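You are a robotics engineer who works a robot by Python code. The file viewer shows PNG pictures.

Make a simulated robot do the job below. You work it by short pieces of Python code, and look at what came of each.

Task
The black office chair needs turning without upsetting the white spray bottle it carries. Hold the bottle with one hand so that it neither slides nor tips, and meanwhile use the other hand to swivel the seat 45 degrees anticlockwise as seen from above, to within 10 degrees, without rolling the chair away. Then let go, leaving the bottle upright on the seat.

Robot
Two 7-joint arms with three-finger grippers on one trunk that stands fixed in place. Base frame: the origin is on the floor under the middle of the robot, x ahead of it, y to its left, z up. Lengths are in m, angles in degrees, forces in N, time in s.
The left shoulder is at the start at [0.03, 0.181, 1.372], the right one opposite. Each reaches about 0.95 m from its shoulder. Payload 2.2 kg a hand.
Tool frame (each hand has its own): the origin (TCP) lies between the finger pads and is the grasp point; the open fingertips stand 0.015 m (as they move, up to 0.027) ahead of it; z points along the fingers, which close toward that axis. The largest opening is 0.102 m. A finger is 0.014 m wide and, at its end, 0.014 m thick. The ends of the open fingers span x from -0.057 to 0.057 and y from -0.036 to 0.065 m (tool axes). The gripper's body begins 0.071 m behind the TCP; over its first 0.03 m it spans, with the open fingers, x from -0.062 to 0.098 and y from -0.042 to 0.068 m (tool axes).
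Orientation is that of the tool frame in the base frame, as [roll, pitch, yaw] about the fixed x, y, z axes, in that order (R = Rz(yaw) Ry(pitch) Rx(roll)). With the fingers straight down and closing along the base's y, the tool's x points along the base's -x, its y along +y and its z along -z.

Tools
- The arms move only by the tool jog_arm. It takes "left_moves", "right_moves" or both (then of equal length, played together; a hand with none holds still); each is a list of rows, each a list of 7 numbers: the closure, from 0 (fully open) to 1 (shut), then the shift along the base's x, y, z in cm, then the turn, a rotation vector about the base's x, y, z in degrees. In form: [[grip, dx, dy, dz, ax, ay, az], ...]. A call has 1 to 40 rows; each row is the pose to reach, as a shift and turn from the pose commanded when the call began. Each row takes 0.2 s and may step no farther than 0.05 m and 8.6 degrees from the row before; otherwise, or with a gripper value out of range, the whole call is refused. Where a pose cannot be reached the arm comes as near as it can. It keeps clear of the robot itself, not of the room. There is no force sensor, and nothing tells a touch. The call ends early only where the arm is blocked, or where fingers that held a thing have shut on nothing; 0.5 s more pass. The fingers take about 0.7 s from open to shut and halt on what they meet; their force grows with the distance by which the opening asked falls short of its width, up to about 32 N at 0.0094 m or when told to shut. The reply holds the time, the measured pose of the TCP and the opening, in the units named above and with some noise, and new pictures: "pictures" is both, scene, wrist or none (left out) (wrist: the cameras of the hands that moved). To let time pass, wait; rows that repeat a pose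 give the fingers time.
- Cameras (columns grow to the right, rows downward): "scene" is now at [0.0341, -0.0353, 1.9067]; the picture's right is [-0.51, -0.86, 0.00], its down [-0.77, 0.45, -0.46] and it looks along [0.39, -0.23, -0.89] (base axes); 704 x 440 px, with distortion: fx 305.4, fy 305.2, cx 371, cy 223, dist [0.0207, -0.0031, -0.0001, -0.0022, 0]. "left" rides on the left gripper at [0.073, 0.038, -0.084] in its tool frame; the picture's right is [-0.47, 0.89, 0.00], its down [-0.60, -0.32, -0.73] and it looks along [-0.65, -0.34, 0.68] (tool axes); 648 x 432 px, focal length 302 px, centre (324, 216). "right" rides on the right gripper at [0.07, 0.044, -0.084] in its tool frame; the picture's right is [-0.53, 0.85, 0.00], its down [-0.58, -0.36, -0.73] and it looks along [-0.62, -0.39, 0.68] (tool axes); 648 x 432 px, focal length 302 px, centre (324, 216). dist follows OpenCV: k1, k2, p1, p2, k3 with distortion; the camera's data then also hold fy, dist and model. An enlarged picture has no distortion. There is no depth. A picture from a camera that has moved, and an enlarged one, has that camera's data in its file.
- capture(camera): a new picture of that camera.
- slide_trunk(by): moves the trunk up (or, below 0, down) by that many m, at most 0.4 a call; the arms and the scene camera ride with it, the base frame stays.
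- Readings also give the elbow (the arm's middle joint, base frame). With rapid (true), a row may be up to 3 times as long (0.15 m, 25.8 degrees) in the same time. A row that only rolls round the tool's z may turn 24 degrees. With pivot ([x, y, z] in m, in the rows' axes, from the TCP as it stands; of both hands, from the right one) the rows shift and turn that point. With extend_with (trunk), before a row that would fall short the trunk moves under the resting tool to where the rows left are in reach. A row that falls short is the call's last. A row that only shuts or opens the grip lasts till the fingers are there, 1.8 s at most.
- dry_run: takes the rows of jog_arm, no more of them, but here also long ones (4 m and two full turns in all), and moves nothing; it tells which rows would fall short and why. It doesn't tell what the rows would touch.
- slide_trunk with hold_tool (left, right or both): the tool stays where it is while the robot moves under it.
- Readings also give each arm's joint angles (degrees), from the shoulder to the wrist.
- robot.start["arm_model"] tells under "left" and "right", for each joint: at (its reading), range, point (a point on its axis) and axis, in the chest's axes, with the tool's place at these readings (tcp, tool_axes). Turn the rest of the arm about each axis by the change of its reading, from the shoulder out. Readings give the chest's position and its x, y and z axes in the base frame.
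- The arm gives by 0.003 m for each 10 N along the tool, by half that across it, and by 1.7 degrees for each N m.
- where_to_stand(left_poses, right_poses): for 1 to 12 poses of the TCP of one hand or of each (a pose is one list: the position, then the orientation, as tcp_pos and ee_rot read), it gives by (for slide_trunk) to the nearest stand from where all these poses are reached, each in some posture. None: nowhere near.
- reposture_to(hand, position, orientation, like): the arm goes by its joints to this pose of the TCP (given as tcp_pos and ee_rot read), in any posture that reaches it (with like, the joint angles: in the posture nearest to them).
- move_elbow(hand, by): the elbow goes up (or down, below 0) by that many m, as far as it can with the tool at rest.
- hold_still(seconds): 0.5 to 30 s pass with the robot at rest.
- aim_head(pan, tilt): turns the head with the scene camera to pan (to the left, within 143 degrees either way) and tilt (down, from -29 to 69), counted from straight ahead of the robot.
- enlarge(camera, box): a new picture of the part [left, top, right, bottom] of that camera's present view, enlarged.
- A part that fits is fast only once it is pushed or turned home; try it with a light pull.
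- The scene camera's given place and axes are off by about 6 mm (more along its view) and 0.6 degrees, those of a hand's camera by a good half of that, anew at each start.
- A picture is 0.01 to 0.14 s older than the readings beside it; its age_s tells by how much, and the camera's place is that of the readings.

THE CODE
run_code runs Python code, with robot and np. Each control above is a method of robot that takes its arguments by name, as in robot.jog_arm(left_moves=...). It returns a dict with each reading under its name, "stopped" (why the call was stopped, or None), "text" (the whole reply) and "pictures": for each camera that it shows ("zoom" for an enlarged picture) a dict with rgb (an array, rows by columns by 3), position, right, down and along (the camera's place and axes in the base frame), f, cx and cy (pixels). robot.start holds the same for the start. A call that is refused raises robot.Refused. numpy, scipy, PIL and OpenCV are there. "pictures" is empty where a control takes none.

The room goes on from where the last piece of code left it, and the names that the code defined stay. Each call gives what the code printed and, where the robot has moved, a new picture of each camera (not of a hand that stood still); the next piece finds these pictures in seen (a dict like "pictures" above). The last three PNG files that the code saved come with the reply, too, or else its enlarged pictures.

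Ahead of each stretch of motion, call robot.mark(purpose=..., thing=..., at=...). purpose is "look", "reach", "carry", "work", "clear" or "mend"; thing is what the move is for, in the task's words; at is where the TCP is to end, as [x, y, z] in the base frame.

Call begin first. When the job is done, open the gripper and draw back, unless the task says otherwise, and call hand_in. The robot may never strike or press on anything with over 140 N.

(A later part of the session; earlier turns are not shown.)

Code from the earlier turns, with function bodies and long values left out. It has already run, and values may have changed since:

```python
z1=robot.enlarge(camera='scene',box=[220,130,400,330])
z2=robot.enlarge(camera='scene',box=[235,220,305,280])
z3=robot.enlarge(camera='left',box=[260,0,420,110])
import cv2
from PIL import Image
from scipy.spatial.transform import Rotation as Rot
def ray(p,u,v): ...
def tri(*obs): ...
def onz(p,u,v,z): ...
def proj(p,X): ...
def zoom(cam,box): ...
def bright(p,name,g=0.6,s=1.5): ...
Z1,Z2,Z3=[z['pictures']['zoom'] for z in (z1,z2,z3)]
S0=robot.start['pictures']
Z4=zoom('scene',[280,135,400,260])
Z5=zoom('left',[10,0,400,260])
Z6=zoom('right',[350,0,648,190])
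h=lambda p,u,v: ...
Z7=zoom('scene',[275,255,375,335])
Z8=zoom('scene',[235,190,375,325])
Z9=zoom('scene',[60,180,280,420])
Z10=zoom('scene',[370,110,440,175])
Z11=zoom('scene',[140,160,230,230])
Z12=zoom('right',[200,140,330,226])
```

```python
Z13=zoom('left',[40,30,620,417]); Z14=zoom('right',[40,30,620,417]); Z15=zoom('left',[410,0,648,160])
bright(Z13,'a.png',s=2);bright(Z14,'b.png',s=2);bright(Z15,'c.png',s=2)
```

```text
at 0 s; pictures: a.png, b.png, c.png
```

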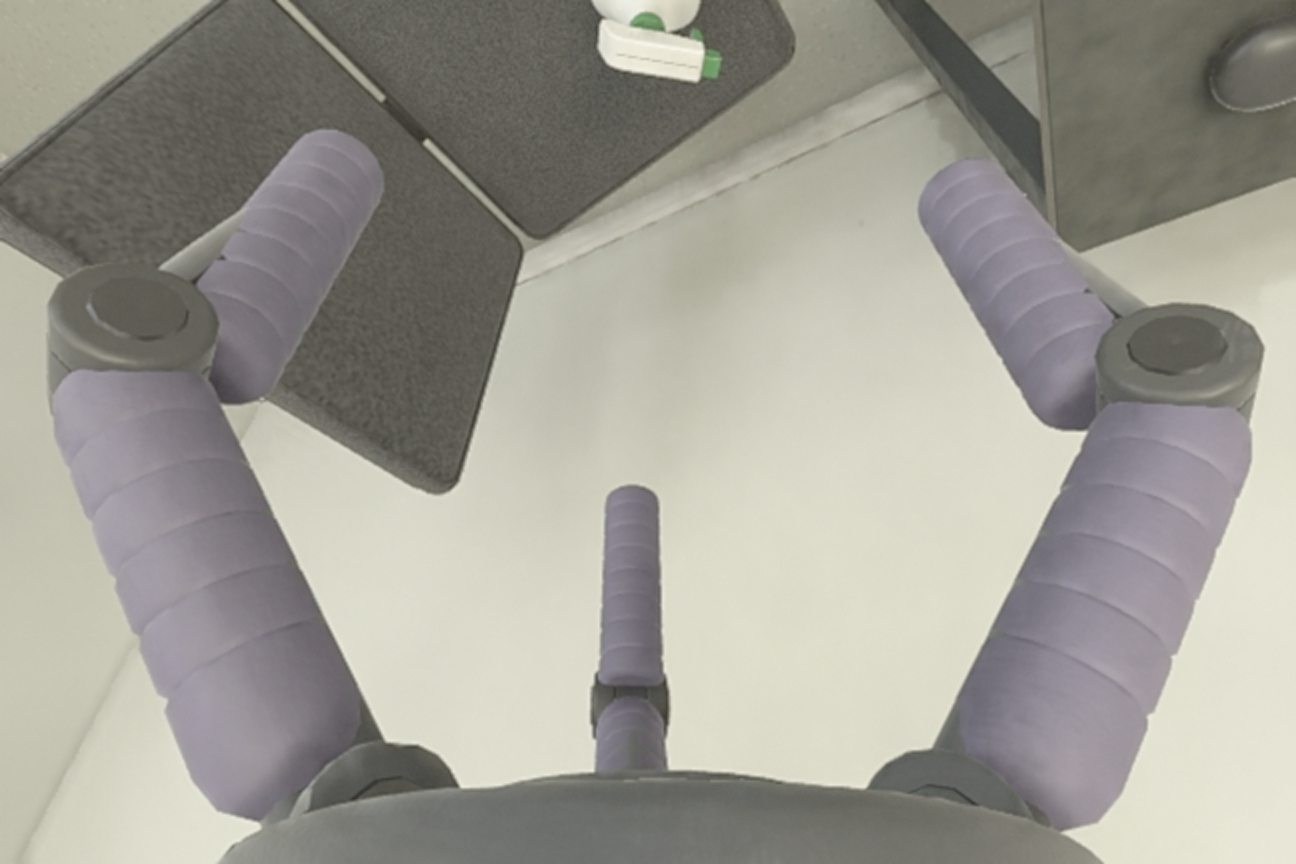

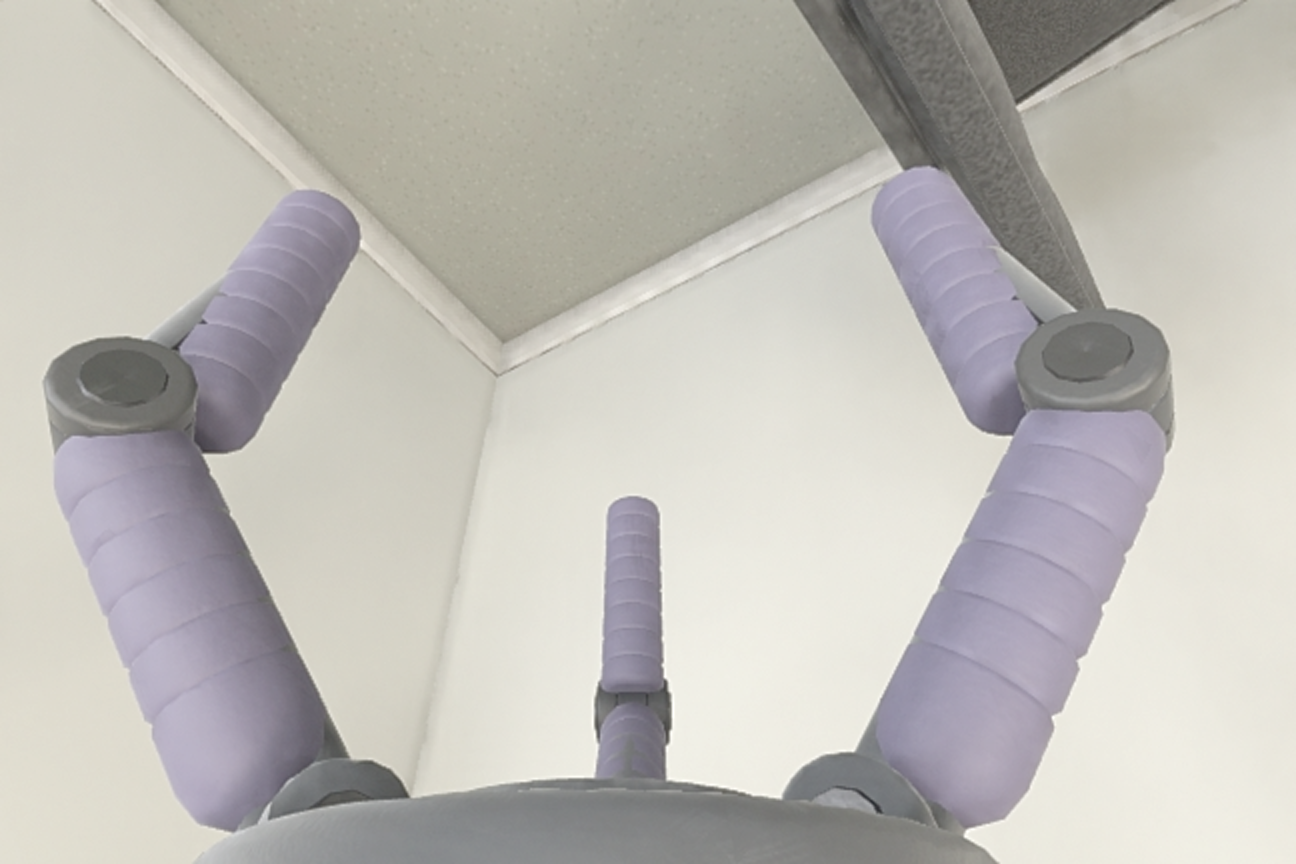

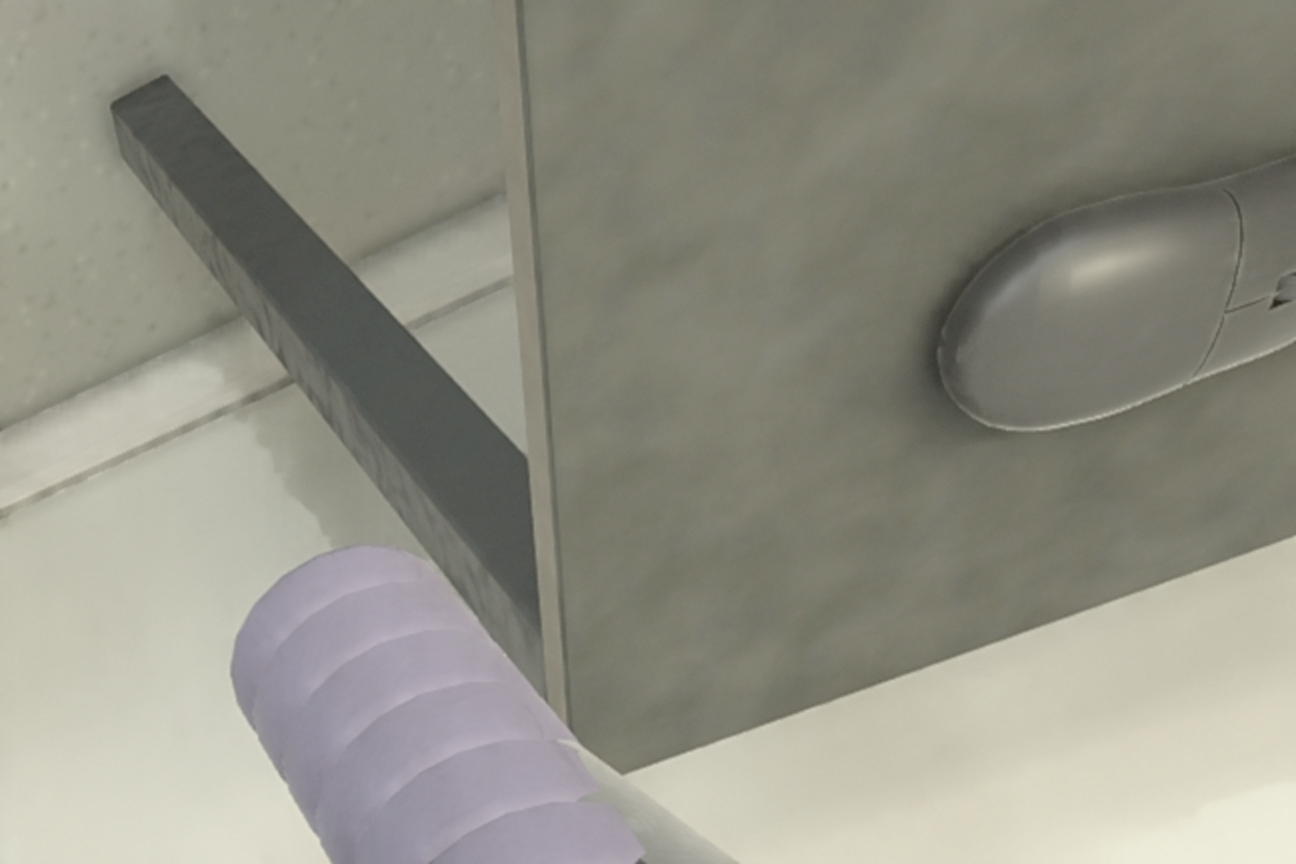

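```python
from scipy.optimize import least_squares
def RR(e): return Rot.from_euler('xyz',e,degrees=True).as_matrix()
def corr(p,c):
    B=np.c_[p['right'],p['down'],p['along']]
    U,_,Vt=np.linalg.svd(B);B=U@Vt
    B2=B@Rot.from_rotvec(c[3:]).as_matrix()
    q=dict(p);q['position']=np.array(p['position'])+B@c[:3];q['right'],q['down'],q['along']=B2.T
    return q
st=robot.start
def hp(r,s): return (np.array(r[s+'_tcp_pos']),RR(r[s+'_ee_rot']),r[s+'_gripper_width'])
HL,HR=hp(st,'left'),hp(st,'right')
# finger obs: cam, (pic,u,v), hand, angle, kind, sigma px
FO=[('scene',h(Z10,413,722),HR,90,0,2.5),('scene',h(Z10,866,717),HR,-30,0,2.5),
('scene',h(Z11,581,693),HL,90,0,2.5),('scene',h(Z11,1073,686),HL,-30,0,2.5),('scene',h(Z11,926,334),HL,210,0,2.5),
('scene',h(Z10,413,612),HR,90,-1,2),('scene',h(Z10,911,610),HR,-30,1,2),('scene',h(Z11,960,617),HL,-30,1,2),('scene',h(Z11,862,177),HL,210,1,2),
('left',h(Z13,335,176),HL,-30,0,3),('left',h(Z13,964,202),HL,90,0,3),('left',h(Z13,632,500),HL,210,0,2),
('left',h(Z13,138,308),HL,-30,1,1.5),('left',h(Z13,1177,345),HL,90,-1,1.5),
('right',h(Z14,316,232),HR,-30,0,3),('right',h(Z14,917,210),HR,90,0,3),('right',h(Z14,633,510),HR,210,0,2),
('right',h(Z14,122,377),HR,-30,1,1.5),('right',h(Z14,1088,350),HR,90,-1,1.5)]
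PO={
'corner0':[('scene',h(Z10,988,567),2),('right',h(Z12,650,442),1.5)],
'corner1':[('scene',h(Z10,1021,421),1),('right',h(Z12,623,592),1)],
'leg1':[('scene',h(Z8,268,528),1),('left',h(Z15,111,106),1)],
'leg2':[('scene',h(Z8,233,547),1),('left',h(Z15,165,74),1)],
'b1':[('scene',(Z2,194,131),1.5),('left',(Z3,374,237),1)],
'b2':[('scene',(Z2,311,141),1.5),('left',(Z3,229,213),1)],
'btn':[('scene',h(Z4,879,516),1.5),('left',h(Z5,78,392),1.5)],
'btf':[('scene',h(Z4,442,75),1.5),('left',h(Z5,772,826),1.5)],
'shell':[('scene',h(Z4,925,472),3),('right',h(Z6,207,85),5)],
'mouse':[('scene',h(Z9,441,238),1.5),('left',h(Z15,1226,312),1)],
}
ZC={'corner0':0,'leg1':0,'leg2':0}
CI={'scene':0,'left':1,'right':2}
def fit():
    names=list(PO)
    X0=[tri(*[o[1] for o in PO[n]])[0] for n in names]
    def res(x,v=False):
        C=x[:18].reshape(3,6);zt,kr,kt,kz=x[18:22];P=x[22:].reshape(-1,3);r=[]
        r+=list(C[0]/np.array([.004,.004,.007,.007,.007,.007]))
        for i in (1,2): r+=list(C[i]/np.array([.0025,.0025,.004,.004,.004,.004]))
        r.append((zt-.012)/.002)
        for cam,(p,u,w),H,a,k,s in FO:
            a=np.radians(a);e=np.array([np.cos(a),np.sin(a),0]);t=np.array([-np.sin(a),np.cos(a),0])
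            L=e*.0575+[0,0,zt] if k==0 else e*kr+k*kt*t+[0,0,kz]
            d=proj(corr(p,C[CI[cam]]),H[0]+H[1]@L)[0]-[u,w];r+=list(d/s)
            if v: print(cam,round(np.degrees(a)),k,d.round(1))
        for n,X in zip(names,P):
            for cam,(p,u,w),s in PO[n]:
                d=proj(corr(p,C[CI[cam]]),X)[0]-[u,w];r+=list(d/s)
                if v: print(n,cam,d.round(1),X)
            if n in ZC: r.append((X[2]-ZC[n])/.002)
        return np.array(r)
    s=least_squares(res,np.r_[np.zeros(18),.012,.068,.01,-.03,np.ravel(X0)],x_scale=.01)
    res(s.x,True);print(s.cost,s.x[:18].reshape(3,6),s.x[18:22])
    return s.x[:18].reshape(3,6),dict(zip(names,s.x[22:].reshape(-1,3)))
CC,PT=fit()
cs=lambda p:corr(p,CC[0]);cl=lambda p:corr(p,CC[1]);cr=lambda p:corr(p,CC[2])
```

```text
scene 90 0 [ 0.7 -1.4]
scene -30 0 [-0.3 -1.4]
scene 90 0 [ 1.1 -0.5]
scene -30 0 [-1.1  0.5]
scene 210 0 [0.3 1.7]
scene 90 -1 [0.6 2.2]
scene -30 1 [0.  0.5]
scene -30 1 [-0.2 -0.7]
scene 210 1 [-0.6  0.4]
left -30 0 [ 1.2 -1.3]
left 90 0 [-1.3 -1.2]
left 210 0 [-0.1  2. ]
left -30 1 [-0.1  0.3]
left 90 -1 [-0.1 -0. ]
right -30 0 [ 1.1 -2.1]
right 90 0 [-1.6 -1.8]
right 210 0 [0.4 2.5]
right -30 1 [0.1 0.4]
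right 90 -1 [ 0.2 -0.4]
corner0 scene [-0.4 -0.5] [ 1.1854 -1.2312 -0.    ]
corner0 right [-0.2 -0.3] [ 1.1854 -1.2312 -0.    ]
corner1 scene [-0. -0.] [ 1.2034 -1.2487  0.0947]
corner1 right [-0. -0.] [ 1.2034 -1.2487  0.0947]
leg1 scene [ 0.2 -0.1] [1.002 0.379 0.   ]
leg1 left [ 0.1 -0. ] [1.002 0.379 0.   ]
leg2 scene [0.  0.4] [1.0003 0.4159 0.0001]
leg2 left [-0.   0.2] [1.0003 0.4159 0.0001]
b1 scene [ 0.2 -0.7] [0.7409 0.1333 0.7356]
b1 left [ 0.1 -0.2] [0.7409 0.1333 0.7356]
b2 scene [-0.   0.1] [0.7029 0.0793 0.7318]
b2 left [-0.  0.] [0.7029 0.0793 0.7318]
btn scene [0.  0.5] [ 0.5409 -0.3132  0.8854]
btn left [-0.   0.4] [ 0.5409 -0.3132  0.8854]
btf scene [-0.1 -0.1] [ 0.9435 -0.2408  0.8853]
btf left [-0.1 -0.2] [ 0.9435 -0.2408  0.8853]
shell scene [0.2 0.1] [ 0.5592 -0.3534  0.8719]
shell right [0.2 0.2] [ 0.5592 -0.3534  0.8719]
mouse scene [-0.9 -1.3] [0.9317 0.5444 0.7818]
mouse left [-0.1 -0.2] [0.9317 0.5444 0.7818]
11.322649227609528 [[ 0.0018  0.0067  0.0023 -0.0032  0.0028  0.0055]
 [-0.003   0.0023 -0.0021  0.001   0.0005 -0.0025]
 [ 0.0037 -0.001  -0.0062  0.0019 -0.0009 -0.0009]] [ 0.0132  0.0646  0.0078 -0.0343]
at 0 s; pictures: none, as the robot has not moved
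```

```python
d=PT['btf']-PT['btn'];th0=np.degrees(np.arctan2(d[1],d[0]));print('chair yaw',th0)
d=PT['b1']-PT['b2'];print('head yaw',np.degrees(np.arctan2(d[1],d[0])))
print('FF',tri(h(cs(Z8),304,376),(cl(Z3),538,214)))
print('RF',tri(h(cs(Z8),733,77),h(cl(Z5),900,452)))
print('RN',tri(h(cs(Z8),1071,450),h(cl(Z5),480,18)))
def ortho(p,z,x0,x1,y0,y1,res=.001):
    xs=np.arange(x1,x0,-res);ys=np.arange(y1,y0,-res)
    G=np.stack([*np.meshgrid(xs,ys,indexing='ij')],-1).reshape(-1,2);G=np.c_[G,np.full(len(G),z)]
    X=G-p['position'];c=np.stack([X@p['right'],X@p['down'],X@p['along']],1)
    u=(c[:,0]/c[:,2]*p['f']+p['cx']).reshape(len(xs),-1).astype('f4');v=(c[:,1]/c[:,2]*p['f']+p['cy']).reshape(len(xs),-1).astype('f4')
    return (255*(cv2.remap(p['rgb'],u,v,cv2.INTER_CUBIC)/255.)**.6).astype('u1')
for z in (.45,.46):
    Q=np.array([onz(*h(cs(Z8),*uv),z) for uv in [(304,376),(733,77),(1071,450),(626,808)]]);print(Q,Q.mean(0))
for z in (0.06,0.07,0.09):
    a1,a2=onz(*h(cs(Z7),452,680),z),onz(*h(cs(Z7),483,600),z+.005)
    b1,b2=onz(*h(cs(Z7),992,452),z),onz(*h(cs(Z7),810,335),z+.015)
    m=(a1+b1)/2;d=(a1-b1)[:2];L=np.linalg.norm(d);n=np.array([d[1],-d[0]])/L
    print(z,a1,b1,' pentagon',m[:2]+n*L/2/np.tan(np.radians(36)),L/2/np.sin(np.radians(36)))
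Image.fromarray(np.hstack([ortho(cs(Z1),.455,.35,1.05,-.35,.3),ortho(cl(S0['left']),.455,.35,1.05,-.35,.3)])).save('a.png')
Image.fromarray(np.hstack([ortho(cs(Z4),.89,.5,1.0,-.42,-.2,.0005),ortho(cr(Z6),.89,.5,1.0,-.42,-.2,.0005),ortho(cl(Z5),.89,.5,1.0,-.42,-.2,.0005)])).save('b.png')
Image.fromarray(np.hstack([ortho(cs(Z2),.734,.62,.79,.02,.17,.00025),ortho(cl(Z3),.734,.62,.79,.02,.17,.00025)])).save('c.png')
```

```text
chair yaw 10.189520318595365
head yaw 54.930985365046624
FF (array([0.8813, 0.2143, 0.4438]), [0.0021, 0.0021])
RF (array([ 0.9503, -0.1911,  0.4476]), [0.0024, 0.0024])
RN (array([ 0.5156, -0.2684,  0.4396]), [0.0051, 0.0051])
[[ 0.8762  0.2149  0.45  ]
 [ 0.9514 -0.1918  0.45  ]
 [ 0.516  -0.2704  0.45  ]
 [ 0.4444  0.1344  0.45  ]] [ 0.697  -0.0282  0.45  ]
[[ 0.8704  0.2132  0.46  ]
 [ 0.945  -0.1907  0.46  ]
 [ 0.5127 -0.2688  0.46  ]
 [ 0.4416  0.1333  0.46  ]] [ 0.6924 -0.0283  0.46  ]
0.06 [0.5132 0.1424 0.06  ] [ 0.4726 -0.1623  0.06  ]  pentagon [ 0.7026 -0.0379] 0.2615215728251417
0.07 [0.5106 0.1415 0.07  ] [ 0.4702 -0.1616  0.07  ]  pentagon [ 0.699  -0.0379] 0.26010147959321234
0.09 [0.5053 0.1395 0.09  ] [ 0.4654 -0.1602  0.09  ]  pentagon [ 0.6916 -0.0378] 0.2572612931293538
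at 0 s; pictures: a.png, b.png, c.png
```

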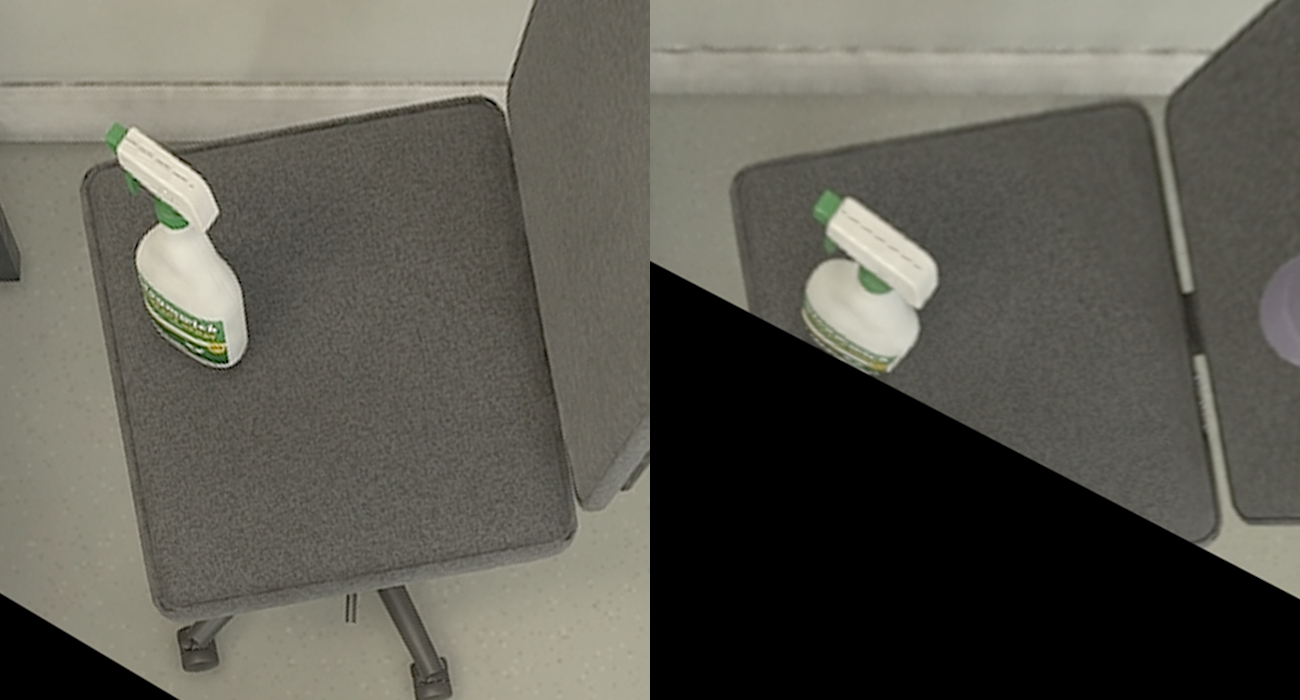

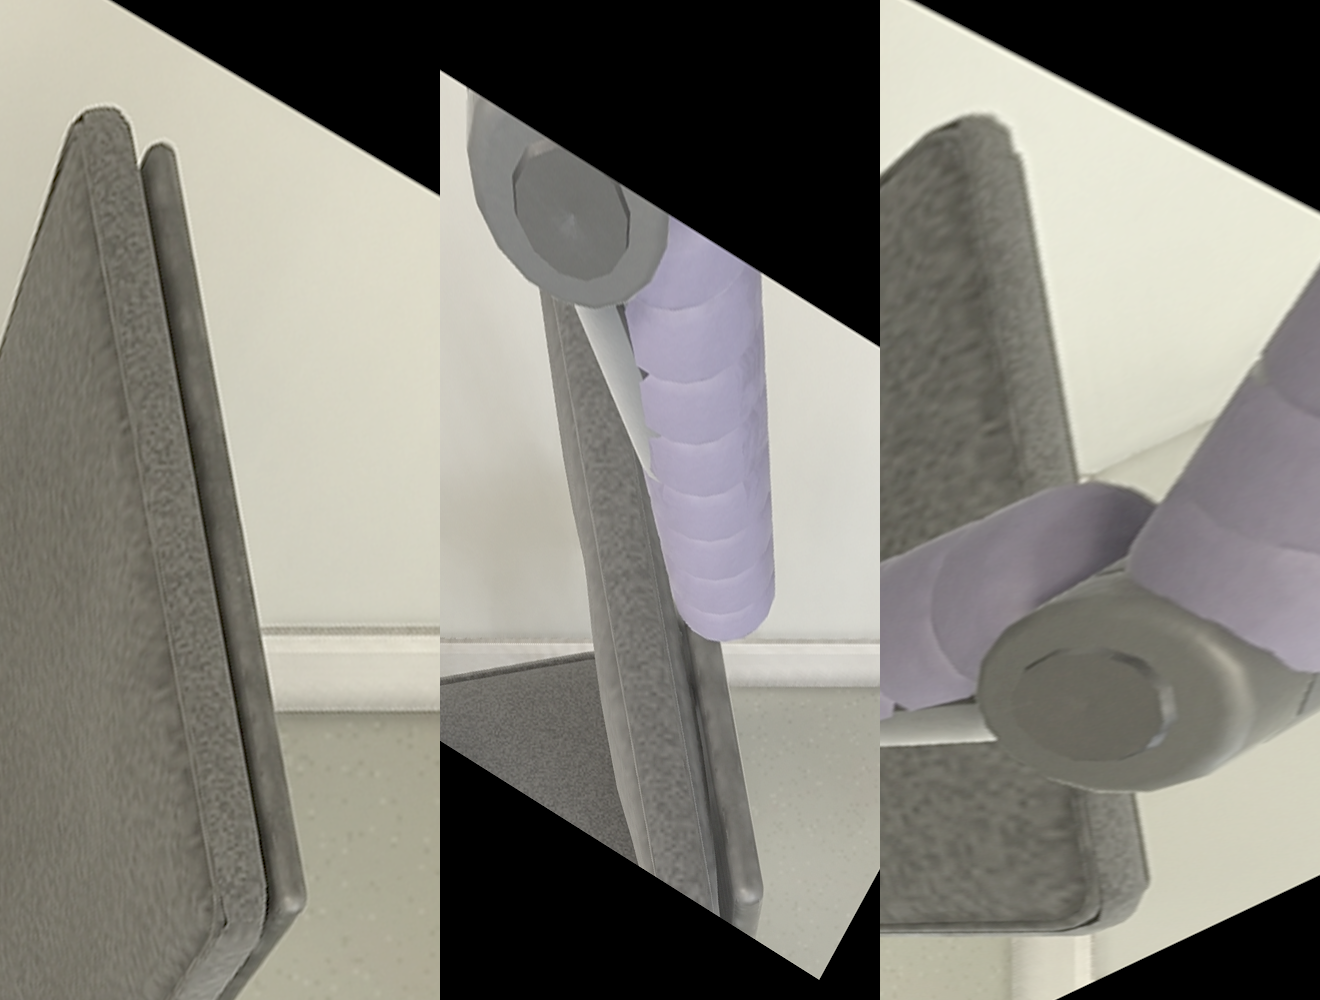

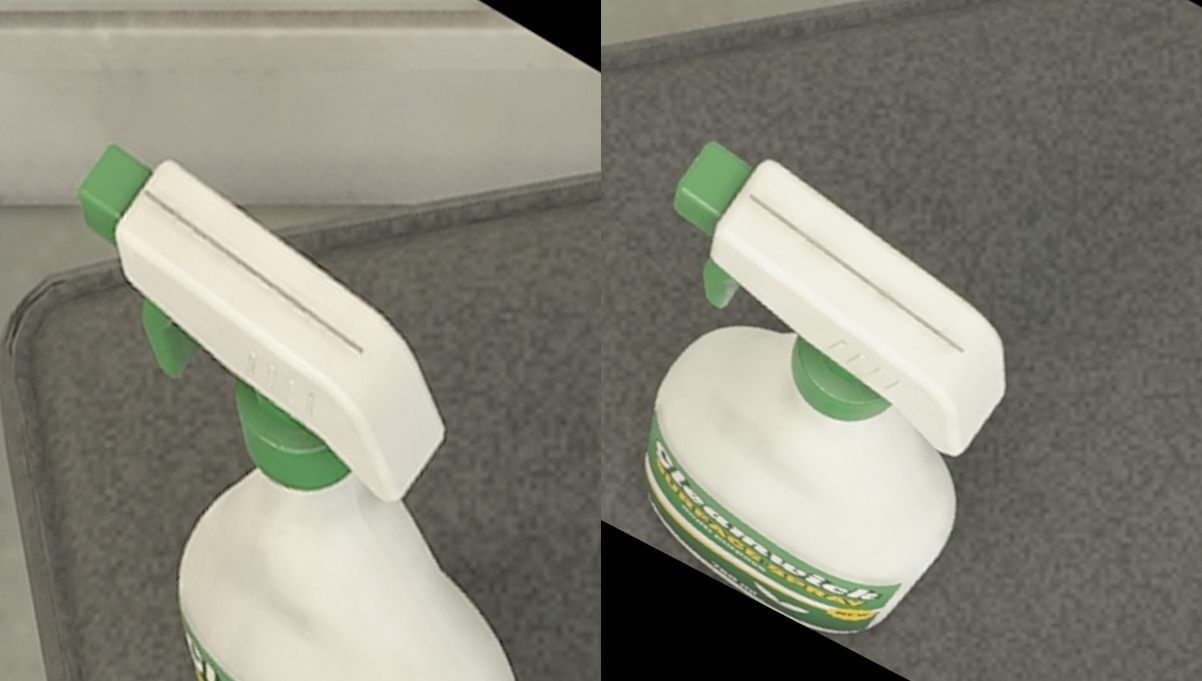

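```python
AX=np.array([.699,-.037,0]);TH0=10.2
def Rz(a): return Rot.from_euler('z',a,degrees=True).as_matrix()
def Ry(a): return Rot.from_euler('y',a,degrees=True).as_matrix()
def Rx(a): return Rot.from_euler('x',a,degrees=True).as_matrix()
toC=lambda X,th=TH0:Rz(-th)@(np.array(X)-AX)
frC=lambda X,th=TH0:Rz(th)@np.array(X)+AX
print('btn',toC(PT['btn']),'btf',toC(PT['btf']),'shell',toC(PT['shell']))
def onu(p,u,v,uu):
    o,d=ray(p,u,v);o=toC(o);d=Rz(-TH0)@d;return o+d*(uu-o[0])/d[0]
for n,uv,uu in [('front piping top',(876,530),-.208),('front piping bot',(862,805),-.208),('rear piping top',(912,520),-.208),('rear piping bot',(882,812),-.208),('shell rear top',(935,482),-.195),('shell rear bot',(894,784),-.195)]:
    print(n,onu(*h(cs(Z4),*uv),uu))
RD=RR([180,0,180])
def row(g,P,R,P0,R0): return [float(g),*((np.array(P)-P0)*100),*Rot.from_matrix(R@R0.T).as_rotvec(degrees=True)]
RL=Rz(-6)@RD; PL=np.array([.7163,.0993,.735])+.0063*np.array([np.cos(np.radians(144)),np.sin(np.radians(144)),0])
def rgrasp(skew,z=.83,lean=7,tilt=0):
    R=Rz(TH0)@Rx(lean)@Ry(tilt)@Rz(-skew)@Ry(-90)@RD
    return frC([-.197,-.259-.0115,z]),R
for skew in (6,9,12,15):
    PR,RRg=rgrasp(skew,tilt=5)
    up=np.array([0,0,.4])
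    Lr=[row(0,PL+up+[0,0,.08],RL,HL[0],HL[1])];Rr=[row(0,PR+up-.08*RRg[:,2],RRg,HR[0],HR[1])]
    for a in range(0,46,5):
        Lr.append(row(0,AX+Rz(a)@(PL-AX)+up,Rz(a)@RL,HL[0],HL[1]));Rr.append(row(0,AX+Rz(a)@(PR-AX)+up,Rz(a)@RRg,HR[0],HR[1]))
    W=AX+Rz(45)@(PR-.2285*RRg[:,2]-AX)
    print(skew,np.linalg.norm(W-[.029,-.181,.972]),robot.dry_run(left_moves=Lr,right_moves=Rr)['text'])
```

```text
btn [-0.2045 -0.2438  0.8854] btf [ 0.2046 -0.2439  0.8853] shell [-0.1937 -0.2866  0.8719]
front piping top [-0.208  -0.2386  0.8816]
front piping bot [-0.208  -0.2174  0.522 ]
rear piping top [-0.208  -0.2643  0.863 ]
rear piping bot [-0.208  -0.2347  0.4812]
shell rear top [-0.195  -0.2926  0.8564]
shell rear bot [-0.195  -0.2569  0.4741]
6 0.7311616278343037 every row is in reach
9 0.7195541425779823 every row is in reach
12 0.7081283240477545 every row is in reach
15 0.6969251860395554 every row is in reach
at 0 s; pictures: scene
```

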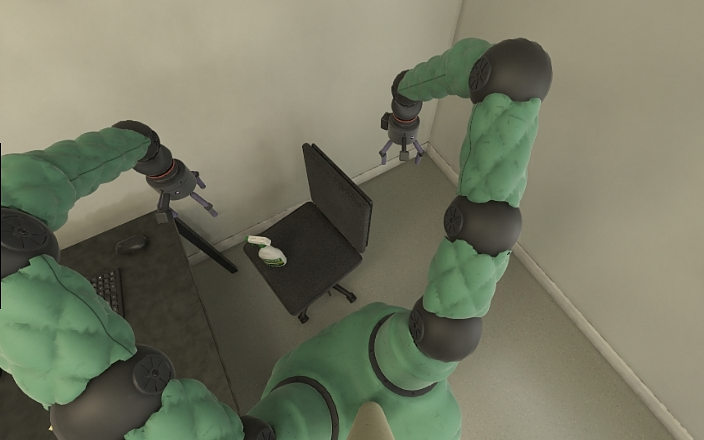

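```python
AM=st['arm_model'];CH=np.array(st['chest position']);CA=np.array(st['chest axes']).T
def fk(s,q):
    m=AM[s];T=np.eye(4);pts=[]
    for i in range(7):
        p=np.array(m['point'][i]);a=np.array(m['axis'][i]);a/=np.linalg.norm(a)
        pts.append(T[:3,:3]@p+T[:3,3])
        R=Rot.from_rotvec(a*np.radians(q[i]-m['at'][i])).as_matrix();M=np.eye(4);M[:3,:3]=R;M[:3,3]=p-R@p;T=T@M
    P=T[:3,:3]@m['tcp']+T[:3,3];R=T[:3,:3]@np.array(m['tool_axes']).T
    return CH+CA@P,CA@R,CH+np.array(pts)@CA.T
def ik(s,q,P,R):
    lo,hi=np.array(AM[s]['range']).T;q0=np.clip(q,lo+1e-3,hi-1e-3)
    def f(x):
        p,r,_=fk(s,x);return np.r_[(p-P)*100,Rot.from_matrix(r@R.T).as_rotvec()*30,(x-q0)*.003]
    o=least_squares(f,q0,bounds=(lo,hi));return o.x,np.linalg.norm(o.fun[:3])
print(fk('left',AM['left']['at'])[0],fk('right',AM['right']['at'])[0])
def rgrasp(skew,roll,z=.83,lean=5.5,tilt=0):
    R=Rz(TH0)@Rx(lean)@Ry(tilt)@Rz(-skew)@Ry(-90)@RD@Rz(roll)
    return frC([-.195,-.260+.0115,z]),R
from scipy.spatial.transform import Slerp
for skew,roll in ((-6,-60),(-3,-60),(0,-60),(3,-60),(5,-60),(5,60)):
    PR,RRg=rgrasp(skew,roll,tilt=10)
    Rr=[row(0,PR+up-.08*RRg[:,2],RRg,HR[0],HR[1])]
    for a in range(0,46,5): Rr.append(row(0,AX+Rz(a)@(PR-AX)+up,Rz(a)@RRg,HR[0],HR[1]))
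    W=AX+Rz(45)@(PR-.2285*RRg[:,2]-AX)
    print(skew,roll,np.linalg.norm(W-[.029,-.181,.972]),robot.dry_run(right_moves=Rr)['text'])
    if skew==5:
        q=np.array(AM['right']['at']);sl=Slerp([0,1],Rot.from_matrix([HR[1],RRg]))
        for t in np.linspace(0,1,21):
            q,e=ik('right',q,HR[0]*(1-t)+t*(PR+up-.08*RRg[:,2]),sl(t).as_matrix())
            if round(t*20)%4==0: print('  ',q.round(),round(e,2))
        for a in range(0,46,5):
            q,e=ik('right',q,AX+Rz(a)@(PR-AX)+up,Rz(a)@RRg)
            if a%15==0: print('  a',a,q.round(),round(e,2),fk('right',q)[2][3]-up)
```

```text
[0.6067 0.1471 1.219 ] [ 0.4994 -0.4194  1.1827]
-6 -60 0.7558601628818724 right hand would fall short: row 11 (row 11: the arm is stretched; short by 0.019 m and 3.0 degrees; no clear posture reaches the last pose from here; it does with the tool turned by [2.0, -6.0, -29.0] degrees about the base axes; with extend_with the robot looks for a place from which the rows are in reach)
-3 -60 0.7439088064089069 right hand would fall short: row 11 (row 11: the arm is stretched; short by 0.01 m and 2.0 degrees; no clear posture reaches the last pose from here; it does with the tool turned by [1.0, -7.0, -29.0] degrees about the base axes; with extend_with the robot looks for a place from which the rows are in reach)
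0 -60 0.7319977263090588 every row is in reach
3 -60 0.7201623758655946 every row is in reach
5 -60 0.7123324422701752 every row is in reach
   [ 24.  30.   2.  96. -26.  46.  -7.] 0.0
   [ 23.  19.   8. 110. -42.  24.  -0.] 0.0
   [ 24.  -9.  45. 101. -83.   9.  29.] 0.0
   [ 28. -49.  95.  80. -73.  -3.   5.] 0.01
   [ 34. -50.  95.  89. -50. -28. -33.] 0.0
   [ 40. -43.  95.  89. -57. -52. -43.] 0.0
  a 0 [ 32. -28.  95.  73. -48. -47. -47.] 0.0 [ 0.115  -0.2997  1.1435]
  a 15 [ 34.  -0.  76.  56. -75. -50. -27.] 0.0 [ 0.1864 -0.3478  1.118 ]
  a 30 [ 33.  28.  54.  40. -97. -57.  -7.] 0.0 [ 0.2631 -0.375   1.0667]
  a 45 [  29.   69.   14.   18. -114.  -73.   16.] 0.0 [ 0.3482 -0.3654  0.9575]
5 60 0.7123324422701752 every row is in reach
   [ 24.  30.   2.  96. -26.  46.  -7.] 0.0
   [ 29.  22.   4. 106.  -6.  31. -17.] 0.0
   [ 33.  13.  12. 112.  38.  20. -52.] 0.0
   [ 38.  -4.  37. 107.  87.  27. -93.] 0.0
   [  41.  -13.   52.  107.  114.   42. -111.] 0.0
   [  40.  -15.   63.  109.  131.   61. -118.] 0.0
  a 0 [  32.   -4.   62.   96.  140.   57. -119.] 0.0 [ 0.1693 -0.349   1.1806]
  a 15 [ 34.  14.  48.  80. 112.  53. -98.] 0.0 [ 0.2168 -0.3818  1.1508]
  a 30 [ 33.  36.  31.  61.  87.  57. -74.] 0.0 [ 0.2785 -0.396   1.0954]
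  a 45 [ 29.  71.   5.  28.  67.  71. -47.] 0.0 [ 0.3502 -0.3729  0.975 ]
at 0 s; pictures: scene
```

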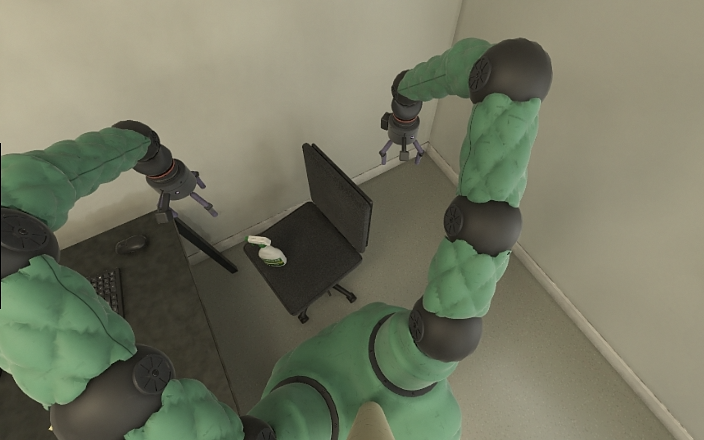

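```python
def ss(t): return t*t*(3-2*t)
def line(P0,R0,P1,R1,n,g0,g1):
    rv=Rot.from_matrix(R1@R0.T).as_rotvec(degrees=True)
    return [[float(g0+(g1-g0)*ss(i/n)),*map(float,(np.array(P1)-P0)*100*ss(i/n)),*map(float,rv*ss(i/n))] for i in range(1,n+1)]
_,RRg=rgrasp(5,60,tilt=10);PR=frC([-.195,-.2587+.013,.81]);PRpre=frC([-.275,-.2587+.013,.81])
PLpre=PL+[0,0,.08]
Lr=line(HL[0],HL[1],PLpre+up,RL,19,0,0);Rr=line(HR[0],HR[1],PRpre+up,RRg,19,0,0)
t=robot.dry_run(left_moves=Lr,right_moves=Rr)['text'];print(t,Rr[-1])
if t.startswith('every row'):
    robot.mark(purpose='reach',thing='black office chair',at=PRpre.tolist())
    r1=robot.jog_arm(left_moves=Lr,right_moves=Rr);print(r1['text'])
    if r1['stopped'] is None and np.linalg.norm(np.array(r1['right_tcp_pos'])-PRpre-up)<.005 and np.linalg.norm(np.array(r1['left_tcp_pos'])-PLpre-up)<.005:
        robot.mark(purpose='reach',thing='white spray bottle',at=PLpre.tolist())
        r2=robot.slide_trunk(by=-.4);print(r2['text'])
```

```text
every row is in reach [0.0, -3.374407149502001, 9.348483553407188, 3.059999999999996, 47.97995758415202, -67.25681164584493, -48.569577701173685]
time_s: 5.1
left_tcp_pos: [0.7102, 0.1041, 1.2173]
left_ee_rot: [-179.8, -0.1, 174.3]
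left_gripper_width: 0.1
left_joint angles: [-8.1, 64.5, -5.6, 54.0, -20.8, 71.2, 9.8]
left_elbow: [0.3739, 0.186, 1.5245]
right_tcp_pos: [0.469, -0.3278, 1.2126]
right_ee_rot: [101.7, 24.5, 100.9]
right_gripper_width: 0.0994
right_joint angles: [43.1, -13.9, 69.0, 103.8, 129.4, 64.0, -119.0]
right_elbow: [0.1232, -0.353, 1.5851]
left joints allow a turn about the tool's z of: [180.0, -160.0]
right joints allow a turn about the tool's z of: [300.0, -60.0]
trunk travel left (down, up): [-0.456, 0.084]
chest position: [0.004, -0.0026, 1.37]
chest axes: [[1.0, 0.0, -0.003], [0.0, 1.0, 0.0008], [0.003, -0.0008, 1.0]]
head pan, tilt: [-30.4, 62.6]
time_s: 10.6
left_tcp_pos: [0.7089, 0.1045, 0.8159]
left_ee_rot: [-179.8, 0.0, 174.3]
left_gripper_width: 0.1
left_joint angles: [-8.2, 67.1, -10.9, 56.5, -20.8, 71.3, 9.8]
left_elbow: [0.3757, 0.1854, 1.1233]
right_tcp_pos: [0.4685, -0.3277, 0.8132]
right_ee_rot: [101.6, 24.5, 100.9]
right_gripper_width: 0.0994
right_joint angles: [42.9, -13.5, 68.0, 104.5, 129.7, 64.0, -119.1]
right_elbow: [0.1272, -0.3537, 1.1835]
trunk travel left (down, up): [-0.056, 0.484]
chest position: [0.0034, -0.0003, 0.9698]
chest axes: [[1.0, 0.0, -0.0032], [0.0, 1.0, 0.0009], [0.0032, -0.0009, 1.0]]
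head pan, tilt: [-30.4, 62.6]
at 11 s; pictures: scene, right, left
```

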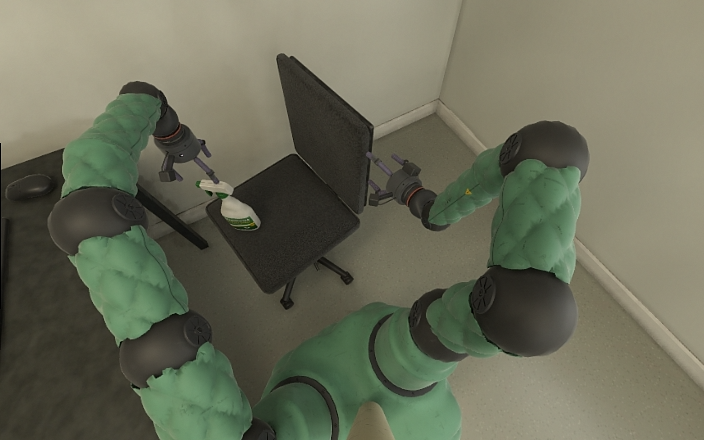

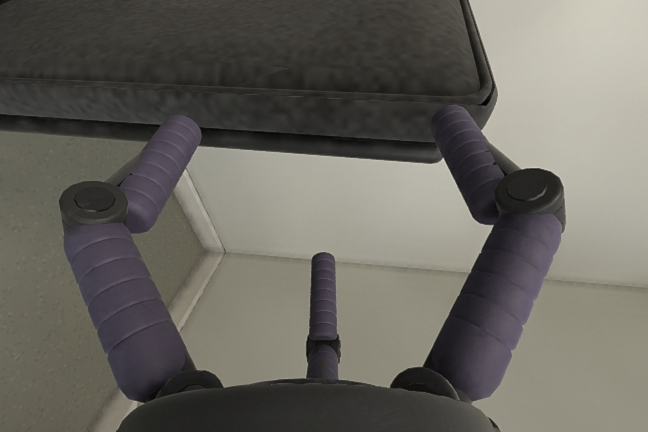

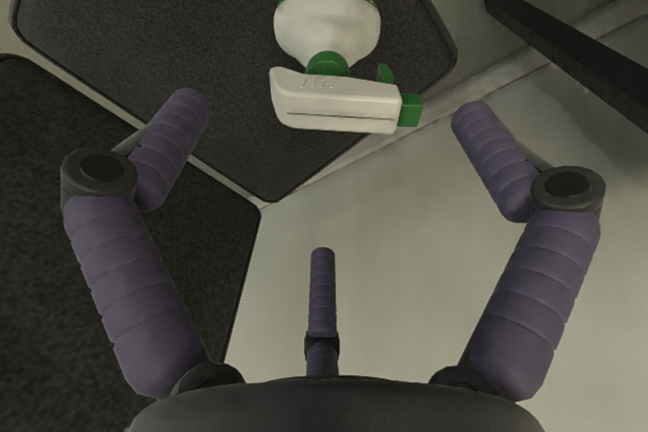

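```python
S1=dict(seen)
Y1=zoom('left',[240,10,450,150]);Y2=zoom('right',[260,0,560,200]);Y3=zoom('scene',[190,140,400,315])
bright(Y1,'a.png',s=2);bright(Y2,'b.png',s=2);bright(Y3,'c.png',s=2)
print(proj(cl(Y1),[PT['b1'],PT['b2']])*2+.5,proj(cr(Y2),[PT['btn'],PT['shell']])*2+.5,proj(cs(Y3),[PT['b1'],PT['b2'],PT['leg1'],PT['leg2']])*2+.5)
```

```text
[[973.1342 681.7705]
 [307.4314 641.8043]] [[951.6934 425.8935]
 [769.1962 654.1441]] [[230.2715 214.7868]
 [341.4489 225.3662]
 [269.88   537.6048]
 [235.706  555.6083]]
at 11 s; pictures: a.png, b.png, c.png
```

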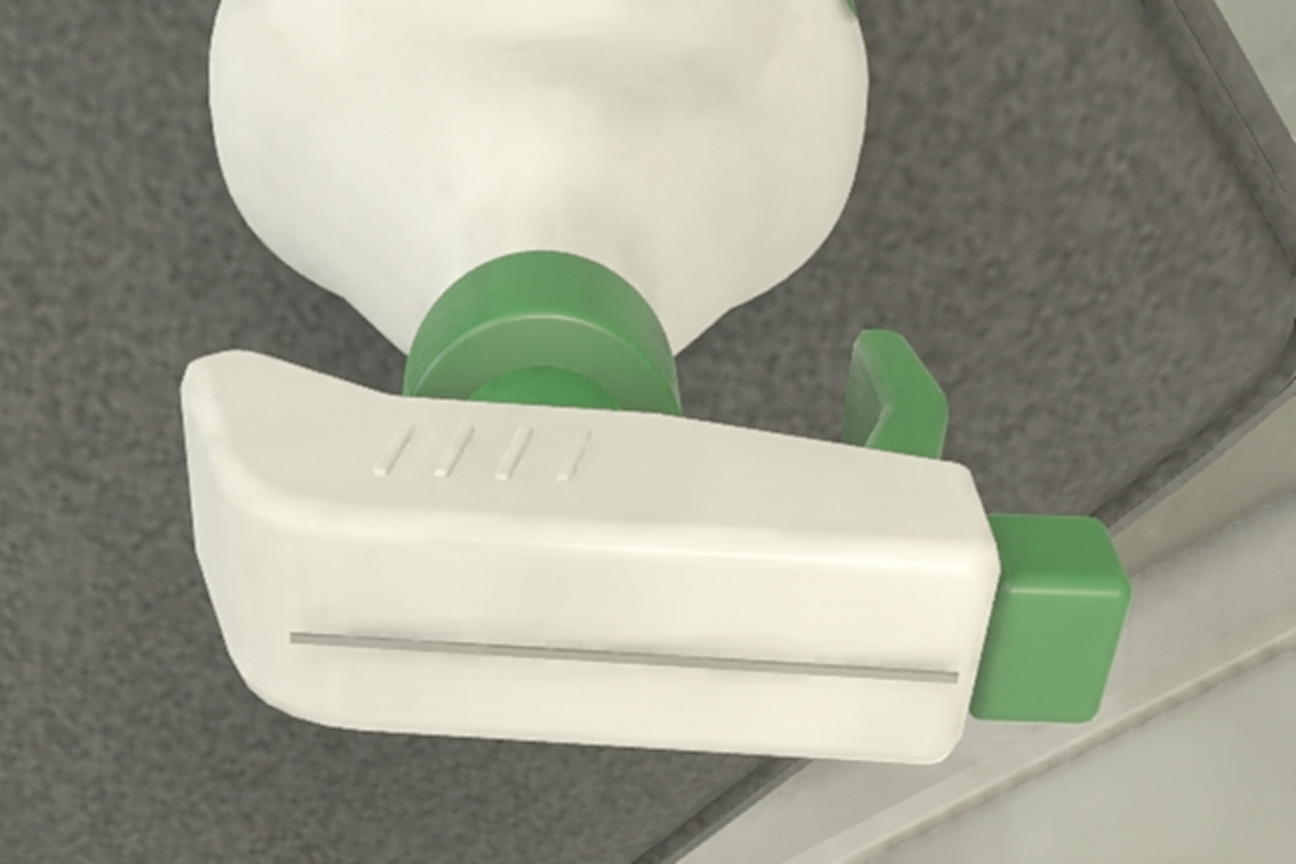

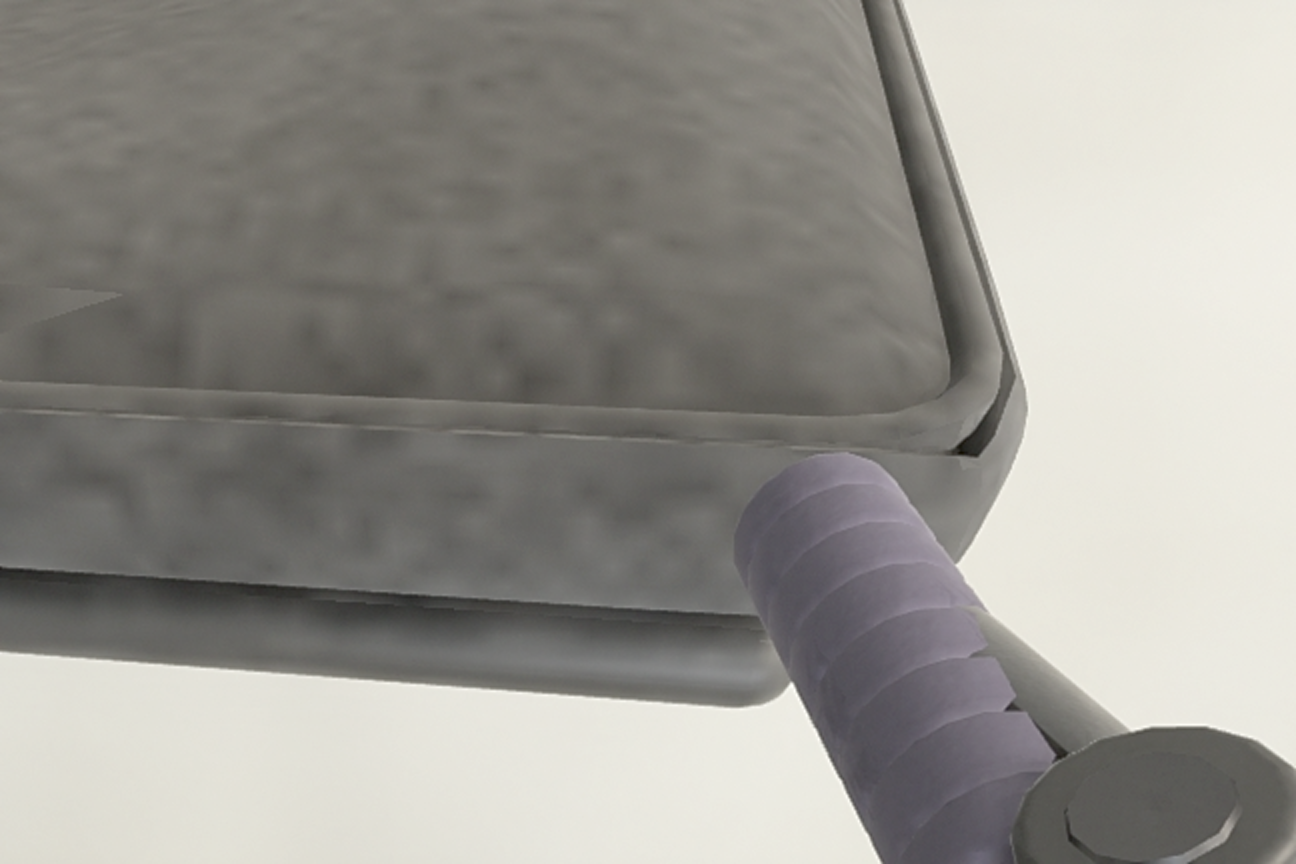

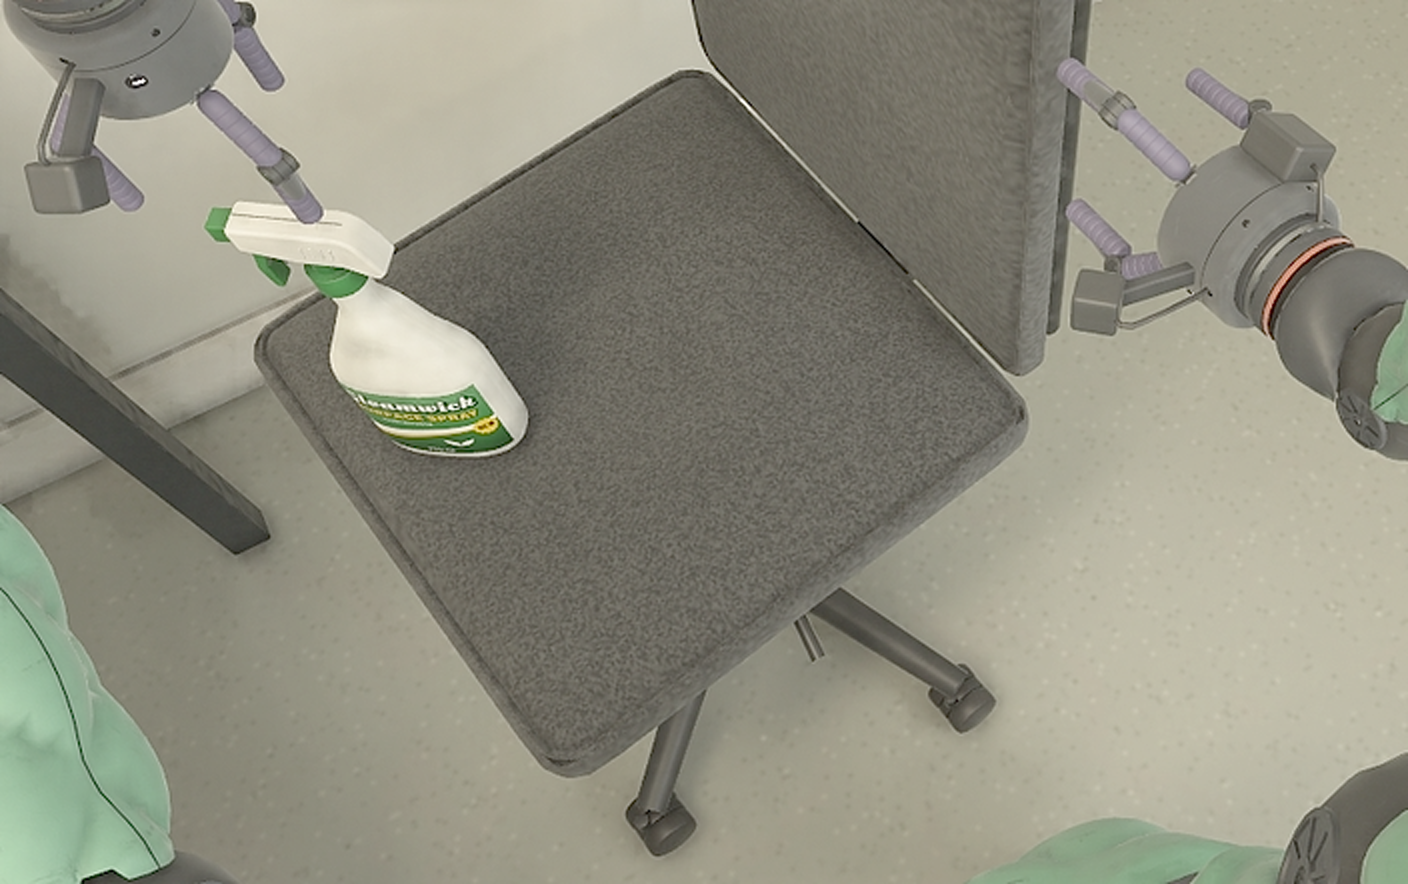

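```python
Y4=zoom('scene',[260,245,370,315]);Y5=zoom('scene',[175,165,280,240]);Y6=zoom('scene',[265,45,450,160])
bright(Y4,'a.png',s=2);bright(Y5,'b.png',s=2);bright(Y6,'c.png',s=2)
```

```text
at 11 s; pictures: a.png, b.png, c.png
```

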